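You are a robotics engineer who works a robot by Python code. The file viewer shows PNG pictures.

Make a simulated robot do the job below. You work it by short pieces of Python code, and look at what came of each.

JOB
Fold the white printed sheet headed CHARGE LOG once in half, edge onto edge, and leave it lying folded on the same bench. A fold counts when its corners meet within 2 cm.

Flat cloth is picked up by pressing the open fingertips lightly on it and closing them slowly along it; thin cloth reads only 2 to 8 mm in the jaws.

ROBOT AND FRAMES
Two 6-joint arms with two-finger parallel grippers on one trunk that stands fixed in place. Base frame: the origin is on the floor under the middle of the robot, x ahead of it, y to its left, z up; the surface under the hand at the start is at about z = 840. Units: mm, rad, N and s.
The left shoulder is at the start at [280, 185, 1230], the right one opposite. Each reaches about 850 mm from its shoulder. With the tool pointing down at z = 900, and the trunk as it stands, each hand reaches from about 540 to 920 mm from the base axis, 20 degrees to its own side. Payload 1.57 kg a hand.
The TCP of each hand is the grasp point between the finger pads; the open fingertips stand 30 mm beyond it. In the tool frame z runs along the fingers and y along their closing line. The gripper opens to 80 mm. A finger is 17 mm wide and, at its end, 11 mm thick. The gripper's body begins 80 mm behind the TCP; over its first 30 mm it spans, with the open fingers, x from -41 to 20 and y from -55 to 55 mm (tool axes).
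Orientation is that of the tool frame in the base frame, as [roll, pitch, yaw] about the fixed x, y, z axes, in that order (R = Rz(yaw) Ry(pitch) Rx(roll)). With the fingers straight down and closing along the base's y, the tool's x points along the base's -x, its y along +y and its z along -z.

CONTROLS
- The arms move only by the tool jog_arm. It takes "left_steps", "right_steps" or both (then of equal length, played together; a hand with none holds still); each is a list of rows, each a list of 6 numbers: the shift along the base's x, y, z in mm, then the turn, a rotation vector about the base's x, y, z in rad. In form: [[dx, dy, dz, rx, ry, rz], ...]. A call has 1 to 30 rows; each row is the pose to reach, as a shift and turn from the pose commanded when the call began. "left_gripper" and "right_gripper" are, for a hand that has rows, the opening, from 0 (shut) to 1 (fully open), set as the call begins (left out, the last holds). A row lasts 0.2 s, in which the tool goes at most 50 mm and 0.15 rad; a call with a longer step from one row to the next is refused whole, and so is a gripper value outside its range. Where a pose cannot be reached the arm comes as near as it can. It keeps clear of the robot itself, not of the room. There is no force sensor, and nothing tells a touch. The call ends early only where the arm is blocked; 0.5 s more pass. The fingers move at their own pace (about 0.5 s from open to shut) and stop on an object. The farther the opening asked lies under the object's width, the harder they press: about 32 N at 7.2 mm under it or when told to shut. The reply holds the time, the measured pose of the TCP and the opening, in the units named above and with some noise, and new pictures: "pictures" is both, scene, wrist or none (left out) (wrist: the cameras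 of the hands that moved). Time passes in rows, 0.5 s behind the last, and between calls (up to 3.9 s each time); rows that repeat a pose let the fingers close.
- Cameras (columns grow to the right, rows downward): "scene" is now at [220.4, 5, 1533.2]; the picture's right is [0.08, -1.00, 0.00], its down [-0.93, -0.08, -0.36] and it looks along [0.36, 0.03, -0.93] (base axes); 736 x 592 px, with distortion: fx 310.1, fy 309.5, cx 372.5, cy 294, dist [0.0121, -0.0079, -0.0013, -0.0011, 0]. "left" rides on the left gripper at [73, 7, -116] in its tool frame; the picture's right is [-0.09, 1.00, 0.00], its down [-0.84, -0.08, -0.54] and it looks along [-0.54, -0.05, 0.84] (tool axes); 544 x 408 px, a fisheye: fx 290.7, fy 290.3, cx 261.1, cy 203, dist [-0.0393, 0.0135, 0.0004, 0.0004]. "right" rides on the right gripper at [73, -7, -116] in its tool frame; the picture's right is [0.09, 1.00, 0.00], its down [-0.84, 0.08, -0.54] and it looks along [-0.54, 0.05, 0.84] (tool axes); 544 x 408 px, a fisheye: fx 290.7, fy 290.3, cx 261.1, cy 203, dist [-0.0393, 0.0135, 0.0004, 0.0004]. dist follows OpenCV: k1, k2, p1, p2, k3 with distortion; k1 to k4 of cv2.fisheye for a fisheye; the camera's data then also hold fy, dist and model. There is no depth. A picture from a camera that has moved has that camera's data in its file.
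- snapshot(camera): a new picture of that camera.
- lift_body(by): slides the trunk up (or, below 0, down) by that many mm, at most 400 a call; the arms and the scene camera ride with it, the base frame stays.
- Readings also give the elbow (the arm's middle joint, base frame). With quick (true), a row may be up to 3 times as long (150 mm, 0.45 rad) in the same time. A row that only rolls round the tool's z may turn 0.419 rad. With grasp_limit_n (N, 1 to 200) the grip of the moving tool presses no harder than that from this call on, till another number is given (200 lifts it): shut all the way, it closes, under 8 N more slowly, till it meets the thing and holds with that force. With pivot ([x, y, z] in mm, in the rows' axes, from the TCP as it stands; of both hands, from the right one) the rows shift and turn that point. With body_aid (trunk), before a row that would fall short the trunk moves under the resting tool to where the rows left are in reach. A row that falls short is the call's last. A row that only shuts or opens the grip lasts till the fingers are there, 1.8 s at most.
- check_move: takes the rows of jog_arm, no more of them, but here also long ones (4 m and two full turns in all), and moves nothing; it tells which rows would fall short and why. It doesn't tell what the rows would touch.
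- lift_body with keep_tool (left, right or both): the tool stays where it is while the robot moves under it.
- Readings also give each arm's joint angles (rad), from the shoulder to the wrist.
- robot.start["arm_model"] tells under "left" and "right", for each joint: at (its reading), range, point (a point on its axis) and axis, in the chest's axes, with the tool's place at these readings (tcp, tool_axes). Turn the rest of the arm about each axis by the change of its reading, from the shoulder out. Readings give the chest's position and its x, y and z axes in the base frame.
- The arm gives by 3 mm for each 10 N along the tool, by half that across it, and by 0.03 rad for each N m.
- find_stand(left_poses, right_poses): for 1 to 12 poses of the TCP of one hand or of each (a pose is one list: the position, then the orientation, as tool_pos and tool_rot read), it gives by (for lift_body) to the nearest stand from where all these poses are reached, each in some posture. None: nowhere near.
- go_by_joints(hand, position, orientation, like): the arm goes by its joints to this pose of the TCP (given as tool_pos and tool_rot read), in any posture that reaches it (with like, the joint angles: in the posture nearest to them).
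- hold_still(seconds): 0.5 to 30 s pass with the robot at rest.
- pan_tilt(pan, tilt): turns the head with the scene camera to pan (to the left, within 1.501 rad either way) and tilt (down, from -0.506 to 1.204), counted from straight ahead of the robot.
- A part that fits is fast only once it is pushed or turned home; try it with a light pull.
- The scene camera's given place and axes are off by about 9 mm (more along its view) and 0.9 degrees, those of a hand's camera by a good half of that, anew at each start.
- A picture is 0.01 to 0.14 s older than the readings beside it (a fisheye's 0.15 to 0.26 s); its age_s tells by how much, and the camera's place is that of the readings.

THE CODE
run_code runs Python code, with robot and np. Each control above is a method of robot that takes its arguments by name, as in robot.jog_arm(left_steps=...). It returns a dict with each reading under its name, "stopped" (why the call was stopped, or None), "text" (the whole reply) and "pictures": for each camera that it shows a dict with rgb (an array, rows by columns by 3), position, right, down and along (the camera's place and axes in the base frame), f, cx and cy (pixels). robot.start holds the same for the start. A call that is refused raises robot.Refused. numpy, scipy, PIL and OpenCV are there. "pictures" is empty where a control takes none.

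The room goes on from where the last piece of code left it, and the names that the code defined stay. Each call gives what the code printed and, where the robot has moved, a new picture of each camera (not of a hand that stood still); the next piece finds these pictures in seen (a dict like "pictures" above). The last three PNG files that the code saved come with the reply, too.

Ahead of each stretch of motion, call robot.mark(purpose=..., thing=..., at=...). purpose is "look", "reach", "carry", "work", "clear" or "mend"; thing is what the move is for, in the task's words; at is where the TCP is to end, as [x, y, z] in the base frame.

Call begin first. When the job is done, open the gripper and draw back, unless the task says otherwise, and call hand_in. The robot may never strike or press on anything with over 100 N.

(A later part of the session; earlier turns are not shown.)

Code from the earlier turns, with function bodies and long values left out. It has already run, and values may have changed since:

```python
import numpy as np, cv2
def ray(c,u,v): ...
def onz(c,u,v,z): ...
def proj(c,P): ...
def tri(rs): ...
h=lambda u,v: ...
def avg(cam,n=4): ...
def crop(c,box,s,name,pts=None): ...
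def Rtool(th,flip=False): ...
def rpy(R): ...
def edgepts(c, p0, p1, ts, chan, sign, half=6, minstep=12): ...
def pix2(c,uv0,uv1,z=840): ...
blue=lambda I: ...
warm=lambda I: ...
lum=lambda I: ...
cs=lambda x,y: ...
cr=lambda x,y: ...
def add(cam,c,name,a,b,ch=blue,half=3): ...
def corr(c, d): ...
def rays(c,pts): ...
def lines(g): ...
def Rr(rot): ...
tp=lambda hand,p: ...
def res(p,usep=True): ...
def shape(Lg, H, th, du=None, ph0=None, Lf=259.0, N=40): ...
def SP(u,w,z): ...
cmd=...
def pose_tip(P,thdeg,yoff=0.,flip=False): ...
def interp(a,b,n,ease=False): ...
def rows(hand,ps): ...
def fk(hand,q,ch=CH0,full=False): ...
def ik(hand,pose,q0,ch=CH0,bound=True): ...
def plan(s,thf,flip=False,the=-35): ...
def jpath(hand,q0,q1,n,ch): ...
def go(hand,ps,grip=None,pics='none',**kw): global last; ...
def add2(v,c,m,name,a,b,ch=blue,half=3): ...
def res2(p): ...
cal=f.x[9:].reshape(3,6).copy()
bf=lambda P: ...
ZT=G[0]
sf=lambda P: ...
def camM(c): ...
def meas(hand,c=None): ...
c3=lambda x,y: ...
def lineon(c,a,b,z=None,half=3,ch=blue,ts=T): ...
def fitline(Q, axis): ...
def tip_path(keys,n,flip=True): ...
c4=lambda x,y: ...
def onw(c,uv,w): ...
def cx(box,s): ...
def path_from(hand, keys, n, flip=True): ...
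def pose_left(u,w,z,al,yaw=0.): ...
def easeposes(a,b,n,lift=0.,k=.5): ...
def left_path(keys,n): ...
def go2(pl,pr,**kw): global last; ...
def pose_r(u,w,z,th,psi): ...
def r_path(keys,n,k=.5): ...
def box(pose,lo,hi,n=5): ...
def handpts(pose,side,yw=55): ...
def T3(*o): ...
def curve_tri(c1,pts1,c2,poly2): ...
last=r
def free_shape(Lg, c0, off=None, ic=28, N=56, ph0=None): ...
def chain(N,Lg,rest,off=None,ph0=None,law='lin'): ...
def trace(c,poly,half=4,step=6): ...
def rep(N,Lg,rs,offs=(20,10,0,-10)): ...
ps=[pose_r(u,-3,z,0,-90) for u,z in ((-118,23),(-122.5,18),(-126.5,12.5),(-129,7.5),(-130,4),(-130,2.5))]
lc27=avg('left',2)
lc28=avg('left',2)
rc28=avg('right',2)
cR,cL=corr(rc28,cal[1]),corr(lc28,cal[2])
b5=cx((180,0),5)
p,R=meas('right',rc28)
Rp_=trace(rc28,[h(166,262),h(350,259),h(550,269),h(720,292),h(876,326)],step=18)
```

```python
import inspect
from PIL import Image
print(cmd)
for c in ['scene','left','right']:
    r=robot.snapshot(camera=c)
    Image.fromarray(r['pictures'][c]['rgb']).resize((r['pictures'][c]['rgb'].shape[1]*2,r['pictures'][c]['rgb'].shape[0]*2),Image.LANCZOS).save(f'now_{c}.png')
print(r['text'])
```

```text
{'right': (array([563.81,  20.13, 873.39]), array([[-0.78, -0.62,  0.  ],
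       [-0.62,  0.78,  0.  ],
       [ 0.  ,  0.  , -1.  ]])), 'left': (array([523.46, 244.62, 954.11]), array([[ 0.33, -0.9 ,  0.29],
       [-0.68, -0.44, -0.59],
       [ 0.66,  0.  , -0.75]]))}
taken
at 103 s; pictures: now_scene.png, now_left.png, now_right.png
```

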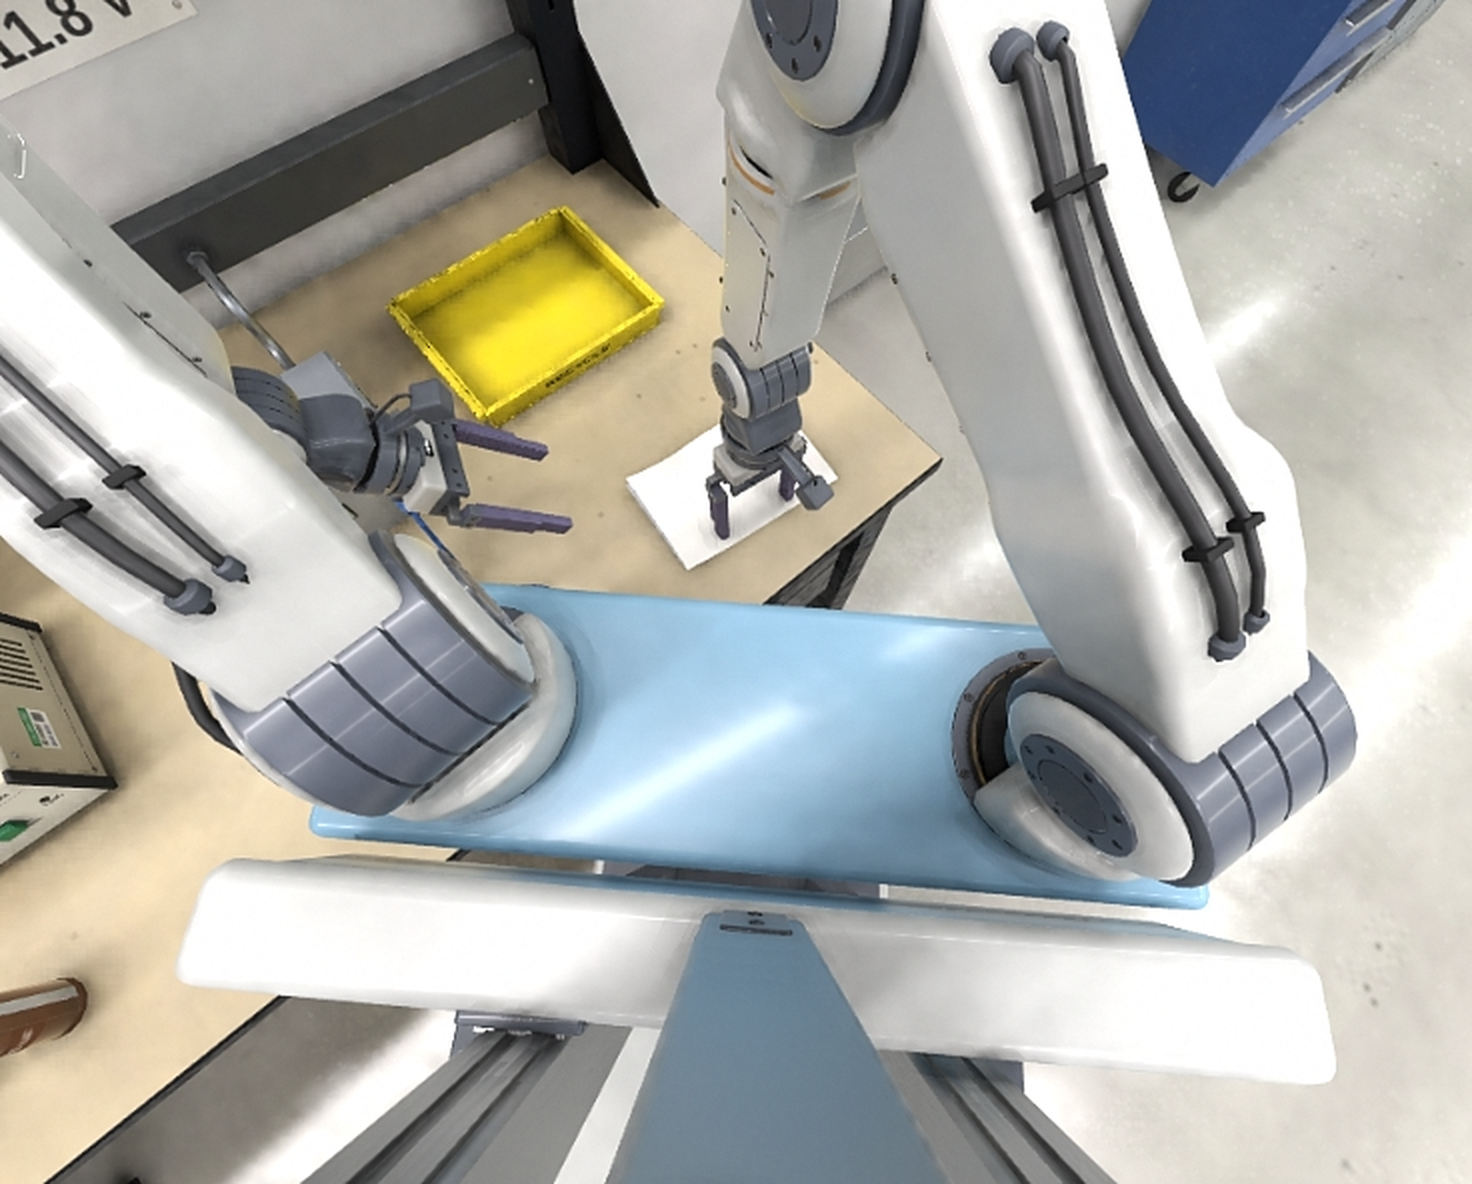

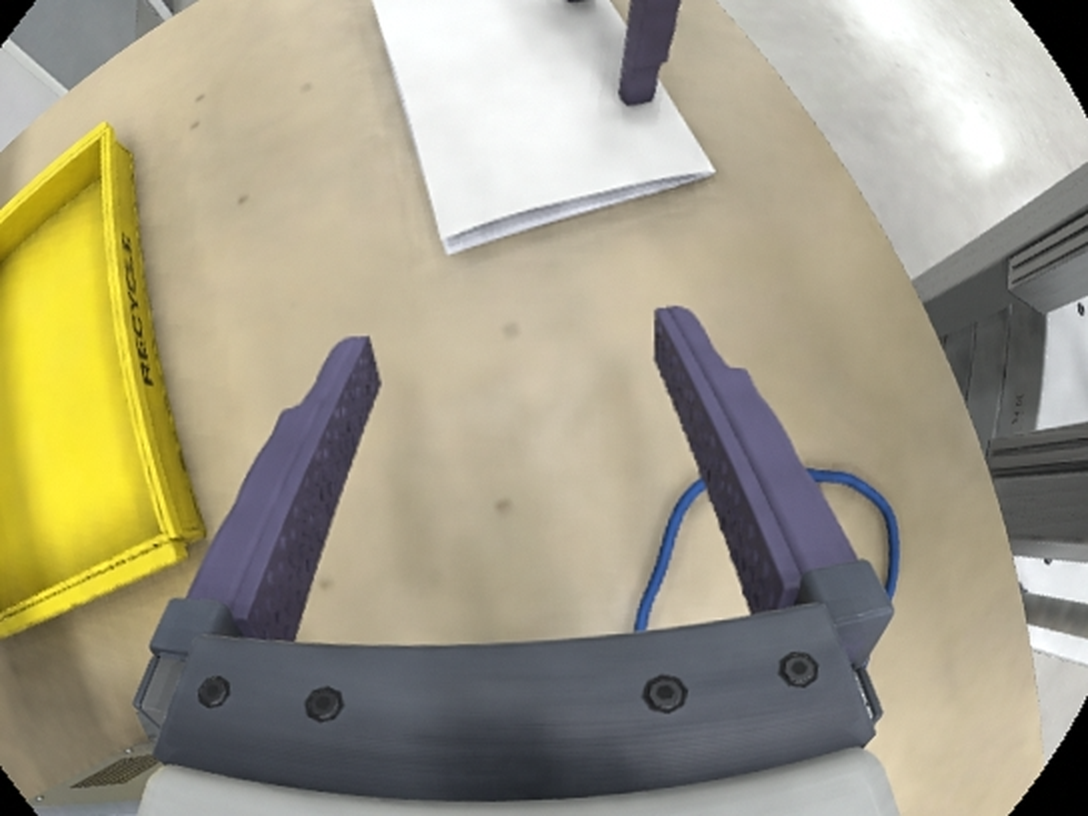

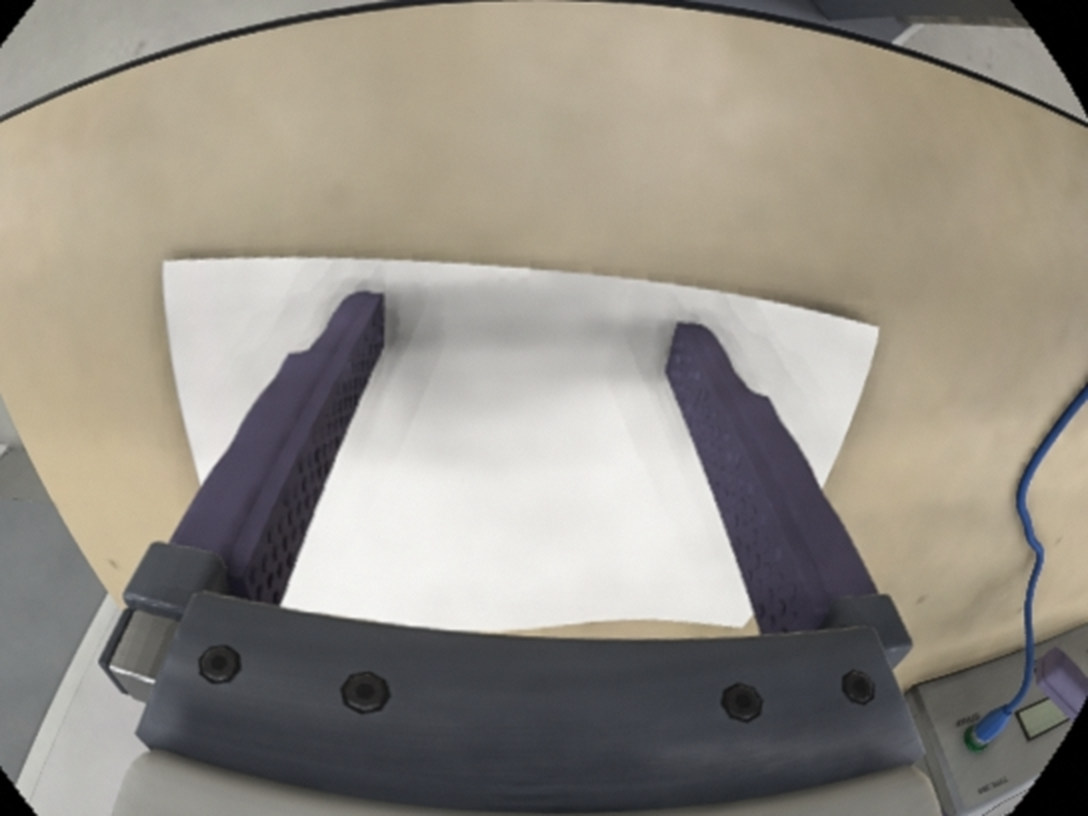

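```python
robot.mark(purpose='work',thing='crease of the CHARGE LOG sheet',at=[float(x) for x in pose_r(-144,-3,5.5,0,-90)[0]])
ps=[pose_r(-130,-3,5.5,0,-90)]
print(robot.check_move(right_steps=rows('right',ps+[pose_r(-144,-3,5.5,0,-90),pose_r(-144,-3,-6,0,-90)]))['text'])
go('right',ps)
ps=[pose_r(u,-3,5.5,0,-90) for u in (-133.5,-137,-140.5,-144)]
go('right',ps,grip=0.08)
robot.snapshot(camera='right')
cr=corr(avg('right',3),cal[1]); cl=corr(avg('left',3),cal[2])
crop(cr,(60,90,480,330),3,'r.png'); crop(cl,(180,0,400,160),6,'l.png')
print(sf(np.array(last['right_tool_pos'])))
```

```text
every row is in reach
stopped None t 103.6 pos [563.1  21.1 874.7] err [-0.71  0.97 -1.69] roterr [-0.78  1.94 -0.98] open 79.7 q [-0.63  0.89  0.    2.12 -0.    0.13 -0.04]
stopped None t 105.0 pos [552.2  10.5 875.5] err [-0.64 -0.93 -0.89] roterr [-0.78  1.94 -0.98] open 43.5 q [-0.62  0.88  0.    2.18 -0.    0.09 -0.04]
[-145.08   -3.33   34.61]
at 106 s; pictures: scene, right, r.png, l.png
```

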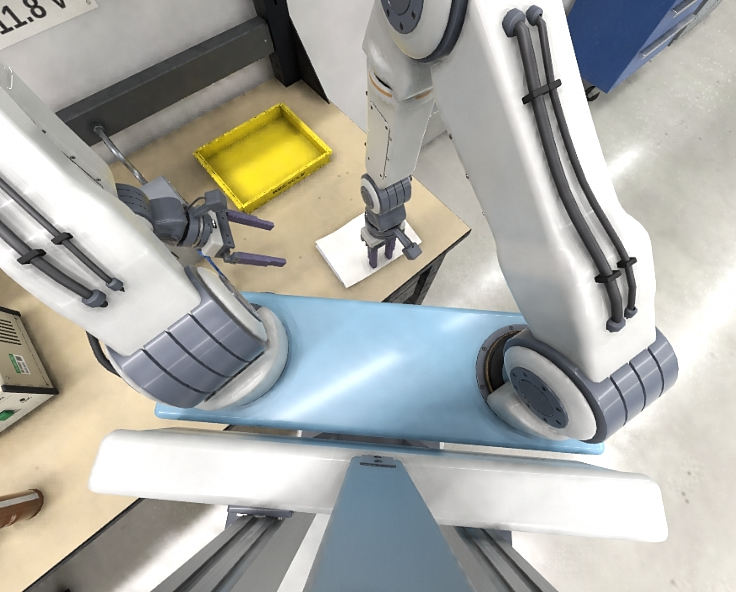

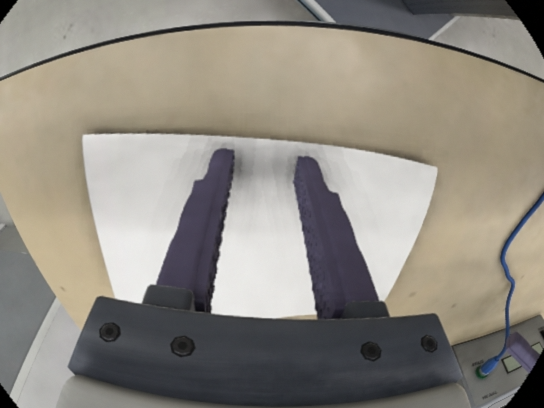

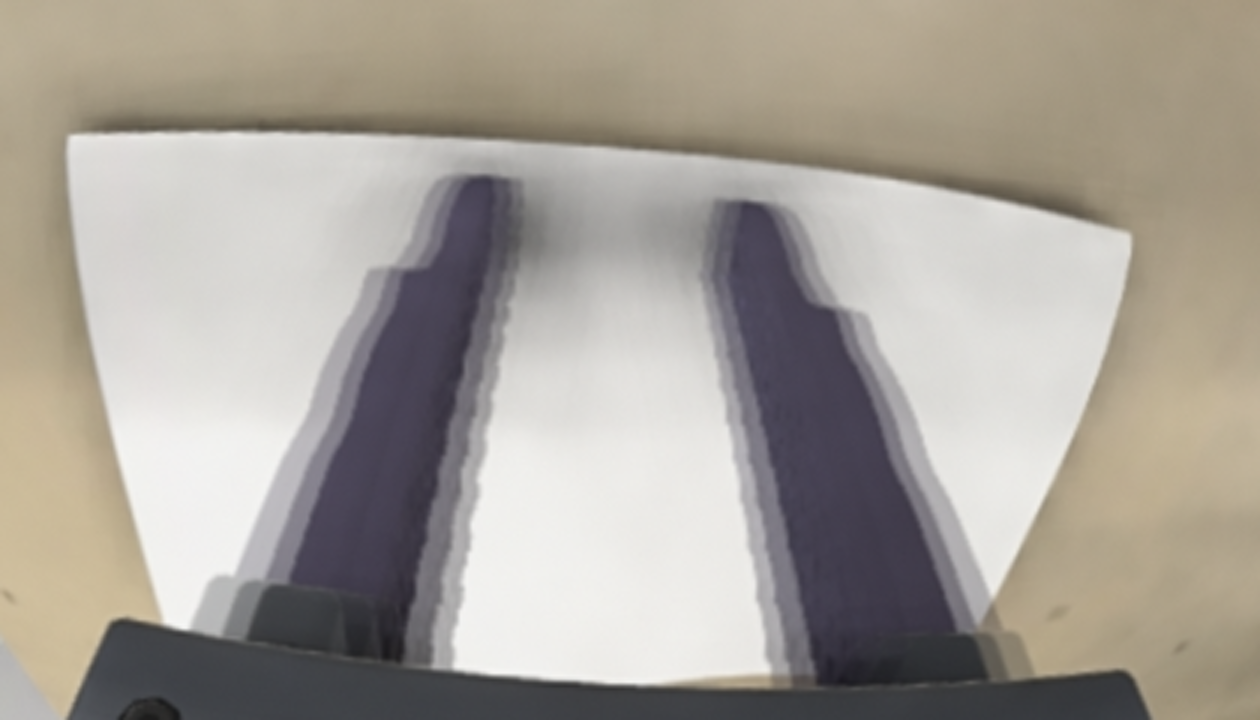

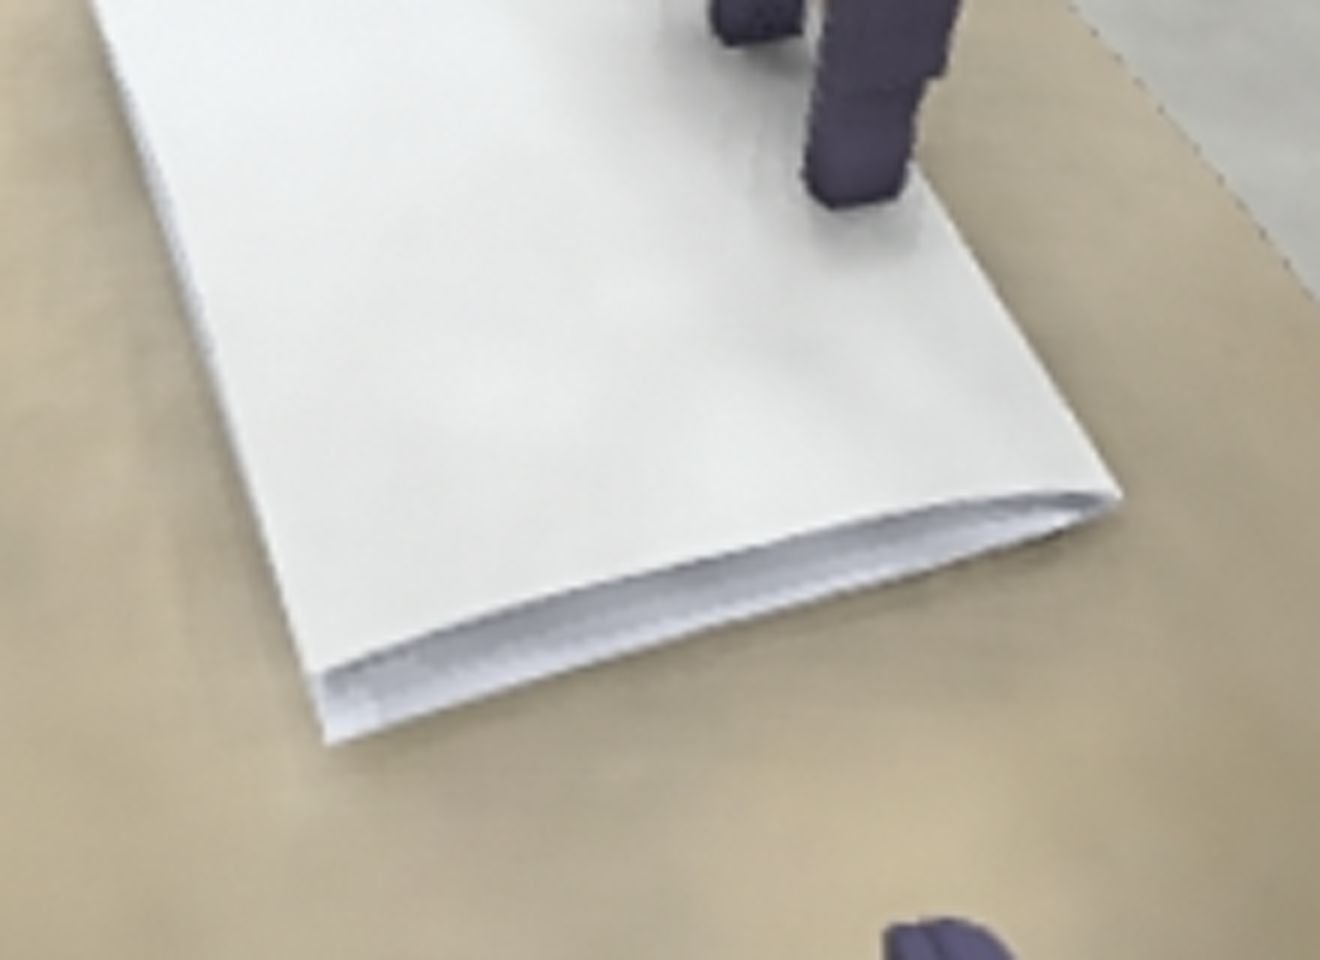

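```python
r=robot.snapshot(camera='right')
cr=corr(avg('right',3),cal[1]); cl=corr(avg('left',3),cal[2]); cs=corr(avg('scene',3),cal[0])
crop(cr,(60,90,480,330),3,'r.png'); crop(cl,(180,0,400,160),6,'l.png'); crop(cs,(290,190,430,290),9,'s.png')
print(r['text'], {k:v for k,v in r.items() if 'open' in k})
r_=cx((60,90),3); b_=cx((180,0),6); a_=cx((290,190),9)
for p in [(68,135),(600,148),(1132,235)]:
    print([sf(onz(cr,*r_(*p),ZT+z)).round(1) for z in (2,8)])
print(T3((cr,r_(1132,235)),(cl,b_(1125,497))))
print(sf(onz(cl,*b_(328,745),ZT)))
```

```text
taken {}
[array([-157.7, -117.2,    2. ]), array([-160. , -112.9,    8. ])]
[array([-159.3,   -6.8,    2. ]), array([-161.6,   -7. ,    8. ])]
[array([-156.4,  110.4,    2. ]), array([-158.8,  105.5,    8. ])]
(array([-157.8,  104.4,    8.1]), [1.3, 1.3])
[-19.32 106.88   0.  ]
at 106 s; pictures: r.png, l.png, s.png
```

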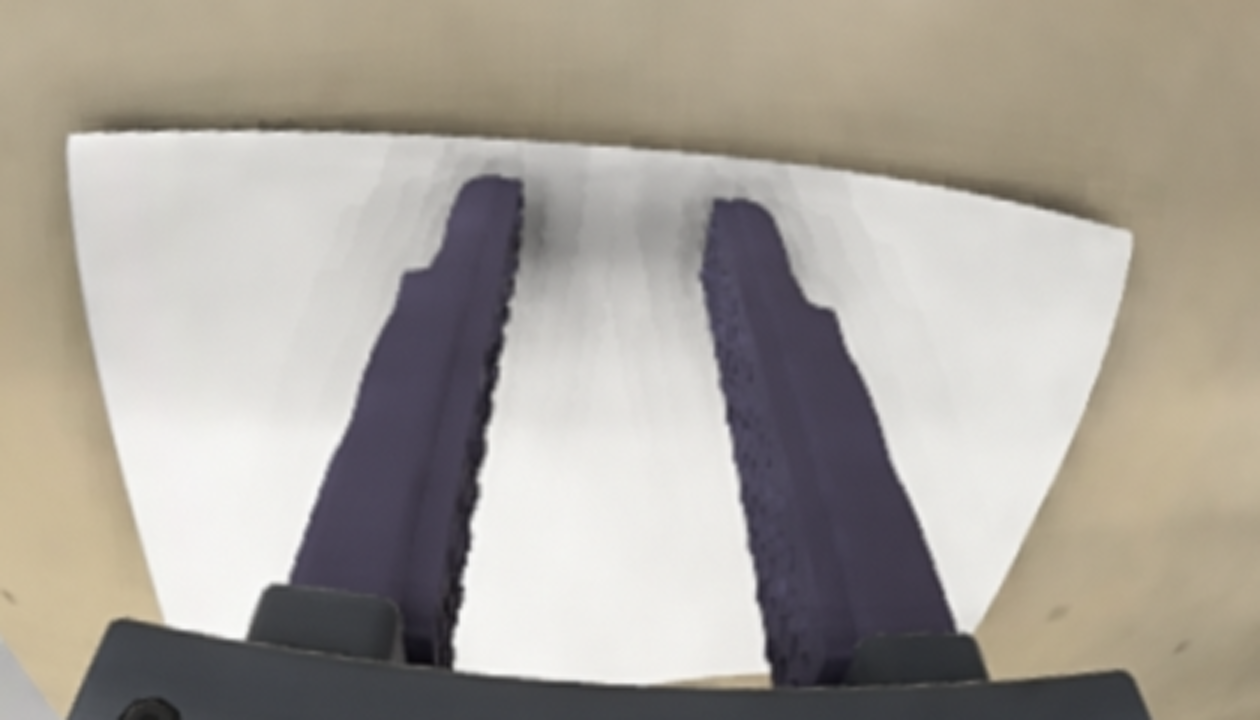

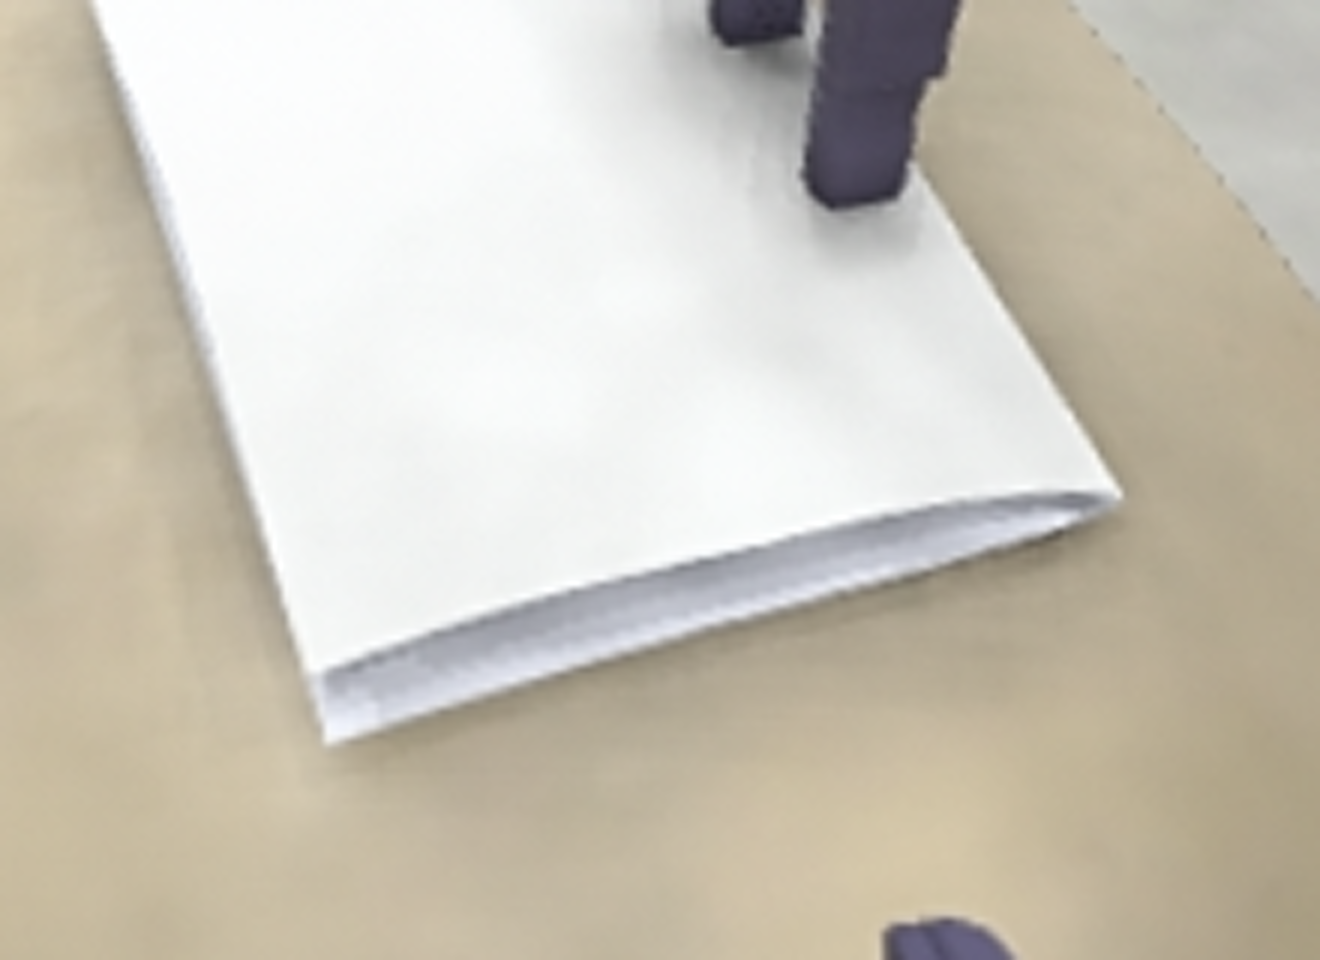

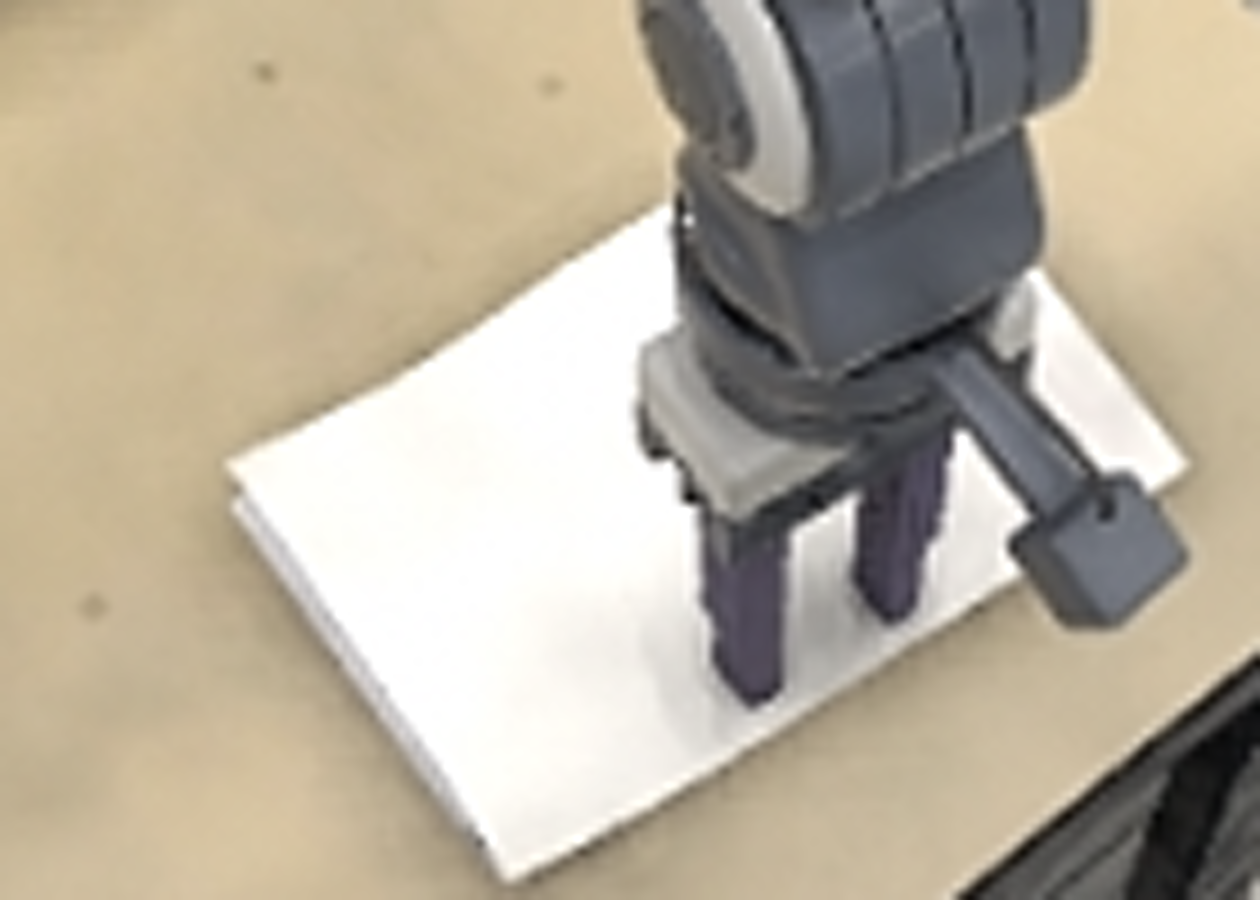

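```python
cl=corr(avg('left',16),cal[2])
b_=cx((180,0),6)
from scipy.ndimage import map_coordinates, gaussian_filter1d
I=cl['rgb'].astype(float)
Bl=I[...,2]-0.0*I[...,0]; G=I.mean(2); BR=I[...,2]-I[...,0]
def coltrace(img,xs,yf,half,sign):
    out=[]
    for x in xs:
        y0=yf(x); ys=np.arange(y0-half,y0+half,.05)
        v=map_coordinates(img,[ys,np.full_like(ys,x)],order=3)
        g=sign*np.gradient(gaussian_filter1d(v,10)); out.append((x,ys[g.argmax()]))
    return np.array(out)
top=np.array([b_(*p) for p in [(322,678),(450,628),(600,585),(800,533),(950,502),(1050,490),(1100,492)]])
bot=np.array([b_(*p) for p in [(335,743),(500,690),(700,628),(900,570),(1040,533),(1110,503)]])
tt=coltrace(G,np.arange(235,363),lambda x:np.interp(x,*top.T),2.5,-1)
bb=coltrace(BR,np.arange(236,366),lambda x:np.interp(x,*bot.T),3,-1)
Pt=np.array([onw(cl,p,104.5) for p in tt]); Pb=np.array([onw(cl,p,105.5) for p in bb])
img=np.full((900,1400,3),255,np.uint8)
for P,col in ((Pt,(255,0,0)),(Pb,(0,0,255))):
    for u,w,z in P: cv2.circle(img,(int(50+(u+165)*8.5),int(800-z*30)),3,col,-1)
for u in range(-160,-10,10): cv2.line(img,(int(50+(u+165)*8.5),0),(int(50+(u+165)*8.5),900),(200,200,200),1); cv2.putText(img,str(u),(int(35+(u+165)*8.5),890),0,.5,(0,0,0))
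for z in range(0,26,5): cv2.line(img,(0,800-z*30),(1400,800-z*30),(200,200,200),1)
Image.fromarray(img).save('prof.png')
crop(cl,(300,60,380,110),16,'l.png')
```

```text
at 106 s; pictures: prof.png, l.png
```

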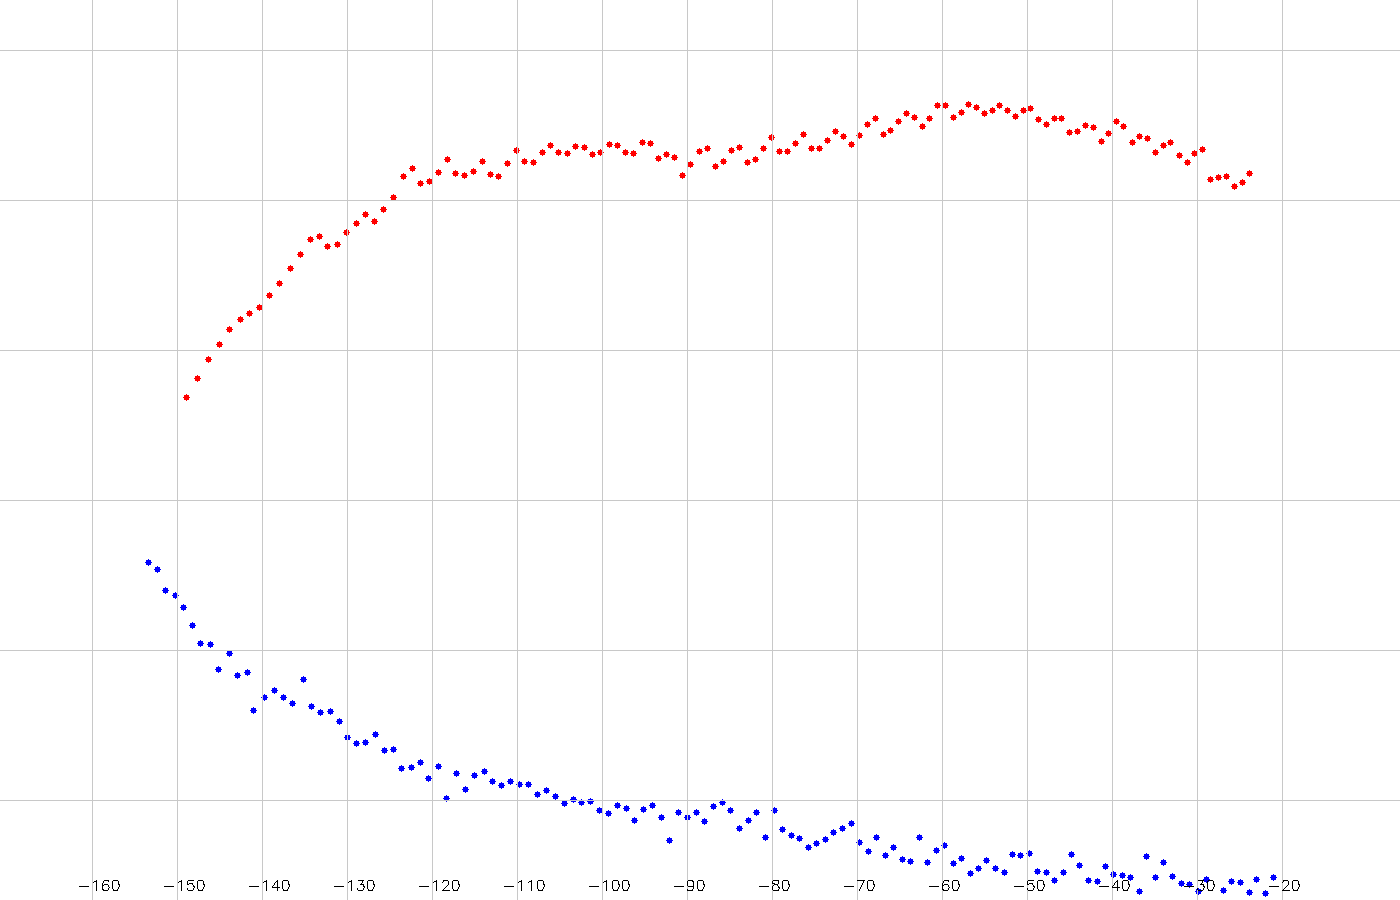

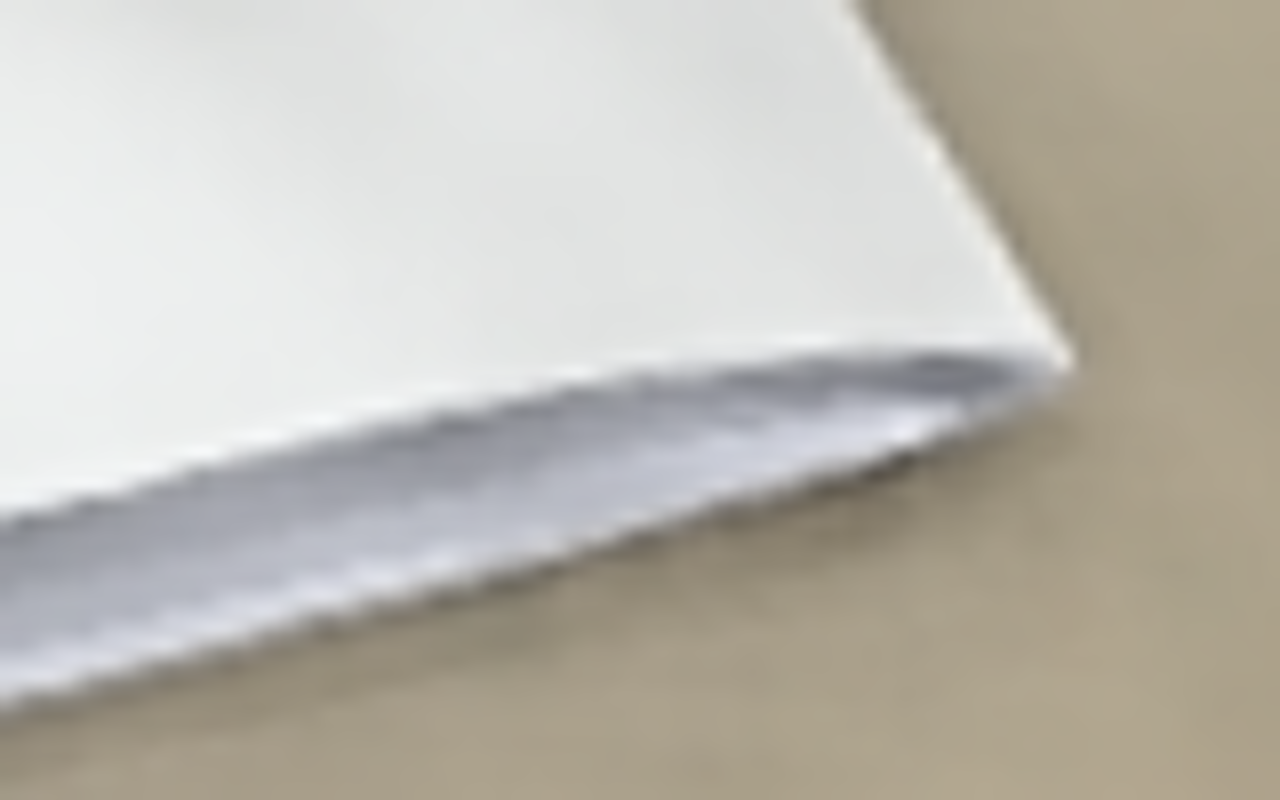

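```python
robot.mark(purpose='clear',thing='folded CHARGE LOG sheet',at=[float(x) for x in pose_r(-160,-3,66,-4,-90)[0]])
ps=[pose_r(-144,-3,32,0,-90),pose_r(-148,-3,58,-1.5,-90),pose_r(-160,-3,66,-4,-90)]
print(robot.check_move(right_steps=rows('right',ps))['text'])
go('right',ps,grip=0.45)
robot.snapshot(camera='right')
cr=corr(avg('right',4),cal[1]); cl=corr(avg('left',4),cal[2]); cs=corr(avg('scene',4),cal[0])
crop(cr,(60,90,480,330),3,'r.png'); crop(cl,(180,0,400,160),6,'l.png'); crop(cs,(290,190,430,290),9,'s.png')
```

```text
every row is in reach
stopped None t 106.8 pos [540.8   2.8 936.6] err [-1.14  0.01 -0.22] roterr [-1.98 -0.06 -1.87] open 35.6 q [-0.63  0.69  0.    2.22 -0.02  0.3  -0.03]
at 108 s; pictures: scene, right, r.png, l.png, s.png
```

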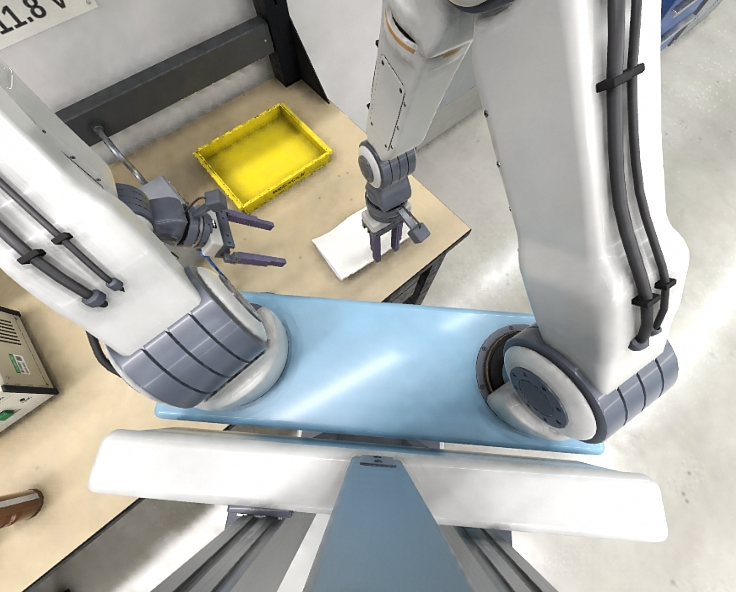

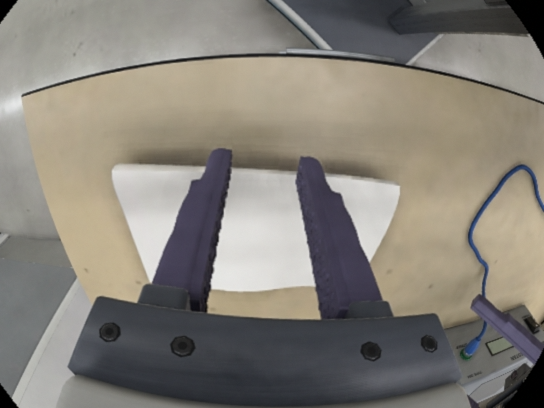

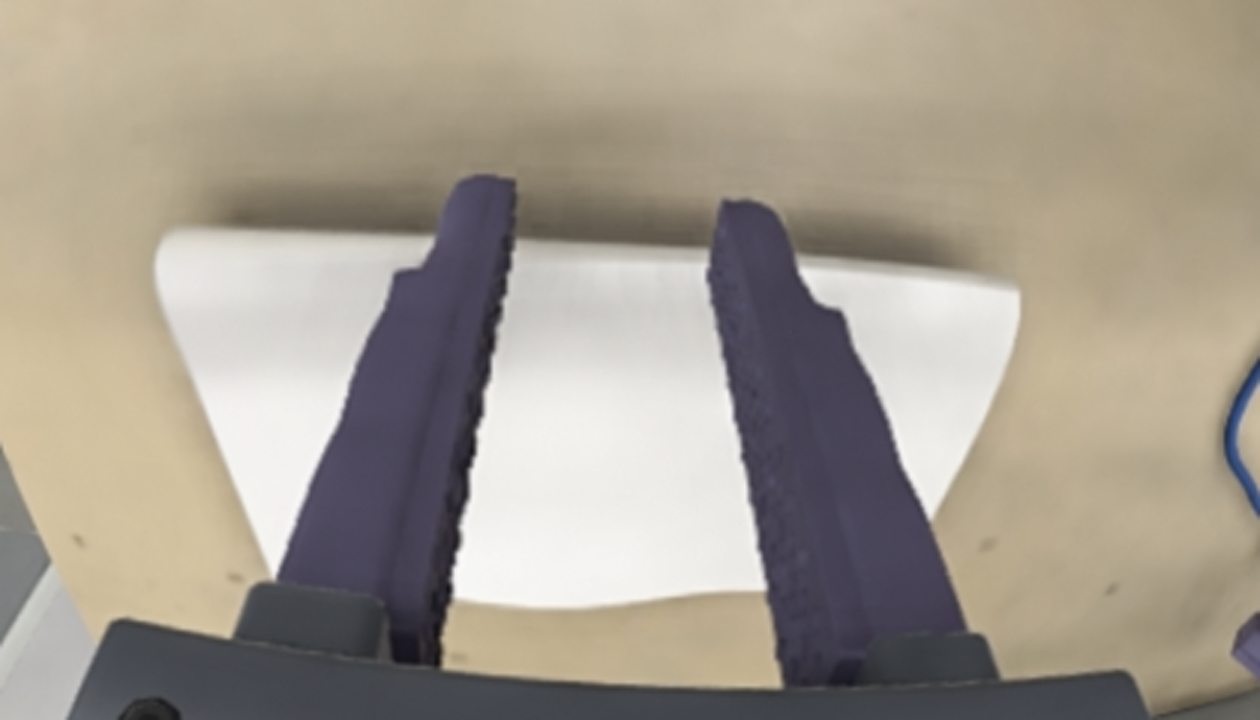

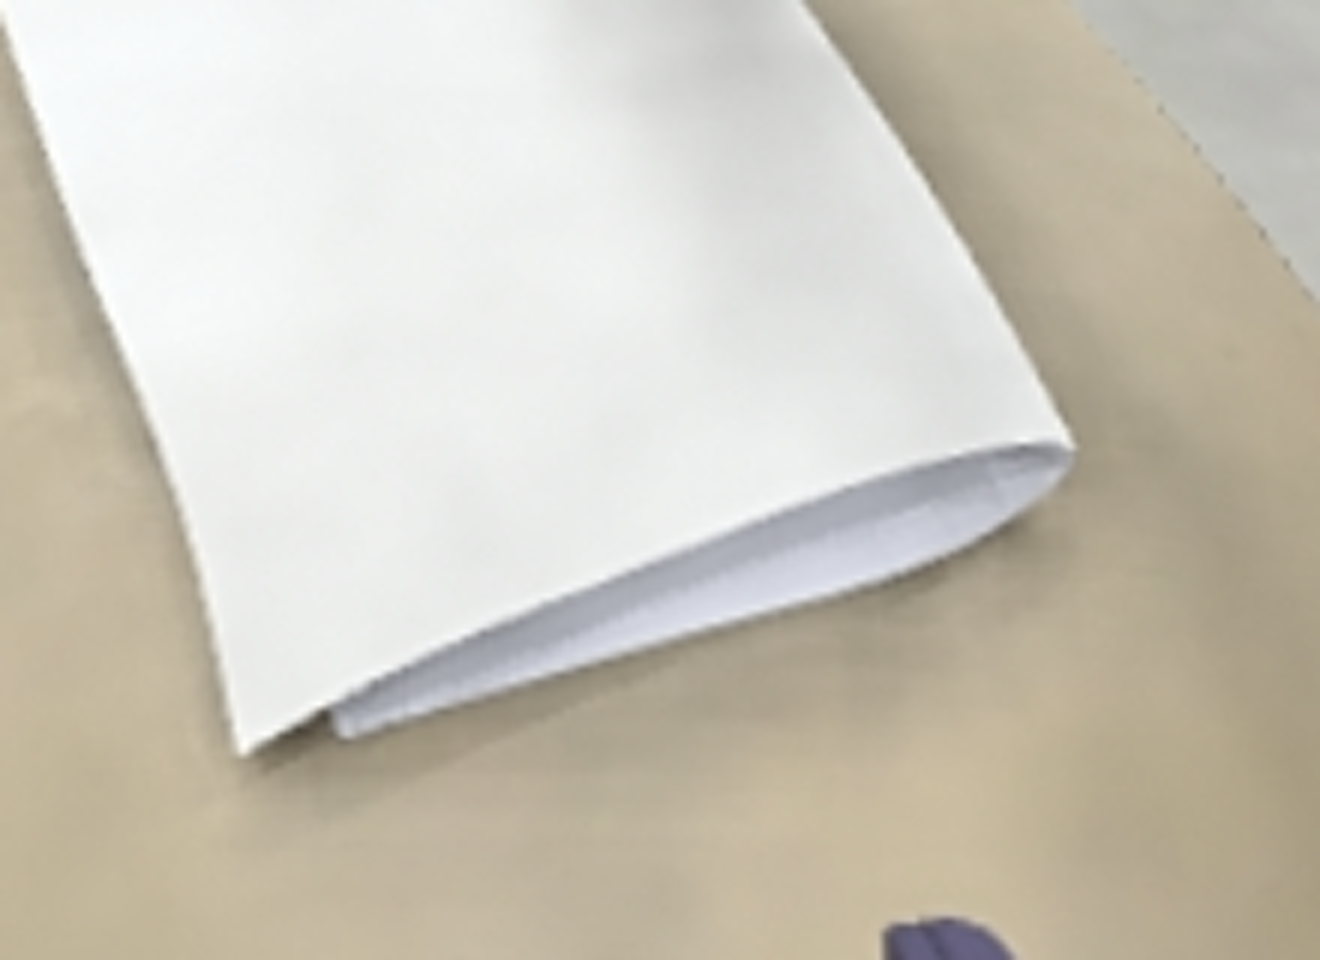

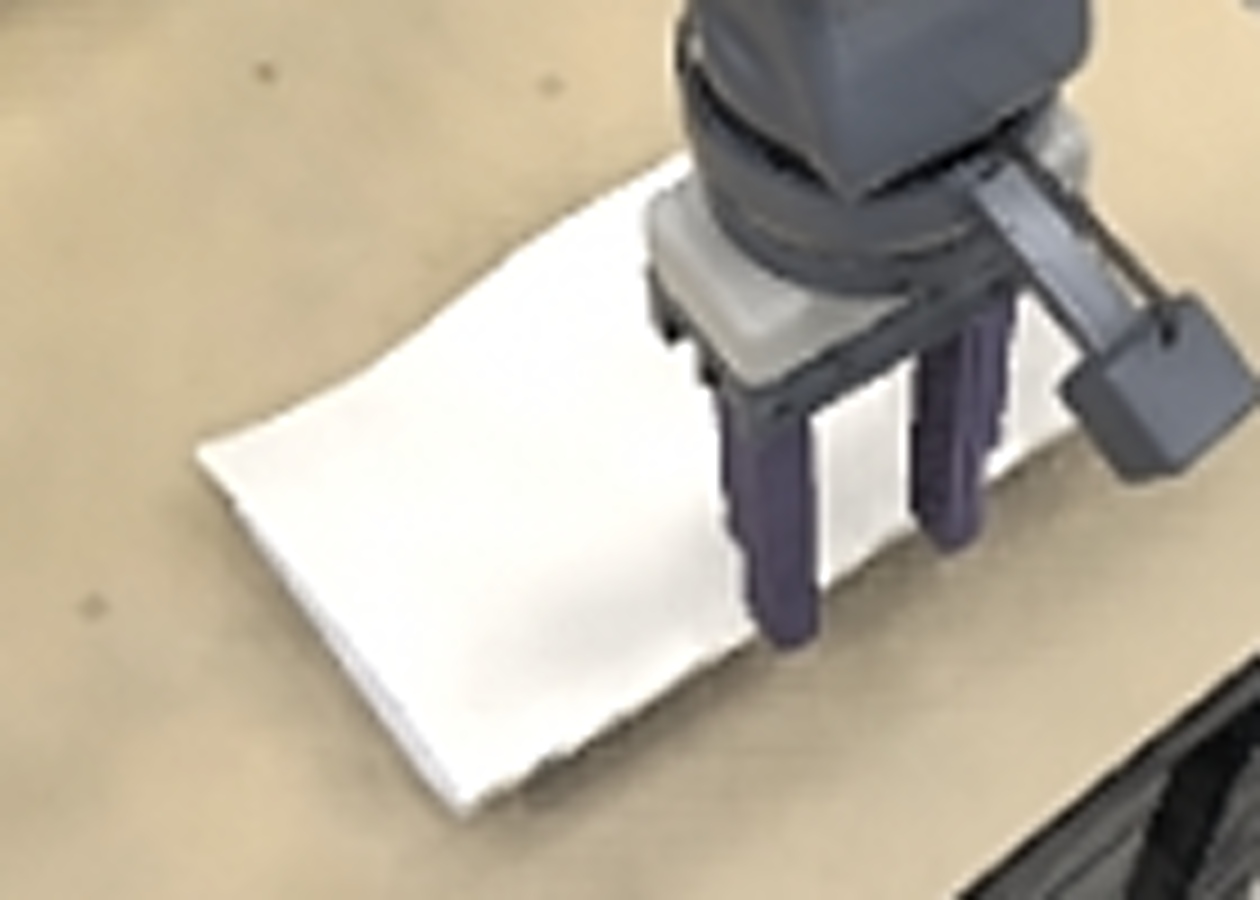

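```python
cr=corr(avg('right',12),cal[1]); cl=corr(avg('left',12),cal[2]); cs=corr(avg('scene',8),cal[0])
b_=cx((180,0),6); a_=cx((290,190),9); r_=cx((60,90),3)
print('B',T3((cl,b_(240,758)),(cs,a_(193,452))),'C',sf(onz(cl,*b_(342,740),ZT)))
print('crease L',T3((cl,b_(1076,450)),(cr,r_(1020,290))),T3((cs,a_(462,815)),(cr,r_(1020,290))))
top=[(240,758),(340,698),(450,643),(560,598),(700,545),(800,503),(900,470),(1000,447),(1045,441),(1076,450)]
bot=[(342,740),(500,690),(700,632),(850,590),(950,555),(1020,517),(1060,480)]
print([onw(cl,b_(*p),103).round(1).tolist() for p in top]); print([onw(cl,b_(*p),104).round(1).tolist() for p in bot])
def enh(c,box,s,name,lo=150,hi=255):
    im=c['rgb'][box[1]:box[3],box[0]:box[2]].astype(float); im=np.clip((im-lo)/(hi-lo),0,1)*255
    Image.fromarray(cv2.resize(im.astype(np.uint8),None,fx=s,fy=s,interpolation=cv2.INTER_CUBIC)).save(name)
enh(cr,(100,150,420,310),4,'r.png',160,245); enh(cl,(180,0,400,160),6,'l.png',150,255)
```

```text
B (array([ -5.1, 103.9,   1.5]), [1.0, 1.0]) C [-21.68 106.69   0.  ]
crease L (array([-141. ,  104.8,   29.8]), [0.1, 0.1]) (array([-143.6,  103.8,   30.9]), [1.9, 1.9])
[[-5.3, 103.0, -2.4], [-23.4, 103.0, 7.1], [-41.6, 103.0, 14.1], [-59.0, 103.0, 18.4], [-80.8, 103.0, 23.2], [-96.1, 103.0, 28.6], [-111.7, 103.0, 31.7], [-128.1, 103.0, 32.3], [-136.0, 103.0, 31.3], [-142.7, 103.0, 26.5]]
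[[-21.6, 104.0, -5.7], [-48.0, 104.0, -5.1], [-81.8, 104.0, -4.4], [-107.9, 104.0, -3.0], [-125.2, 104.0, 1.2], [-136.3, 104.0, 9.4], [-141.2, 104.0, 19.5]]
at 108 s; pictures: r.png, l.png
```

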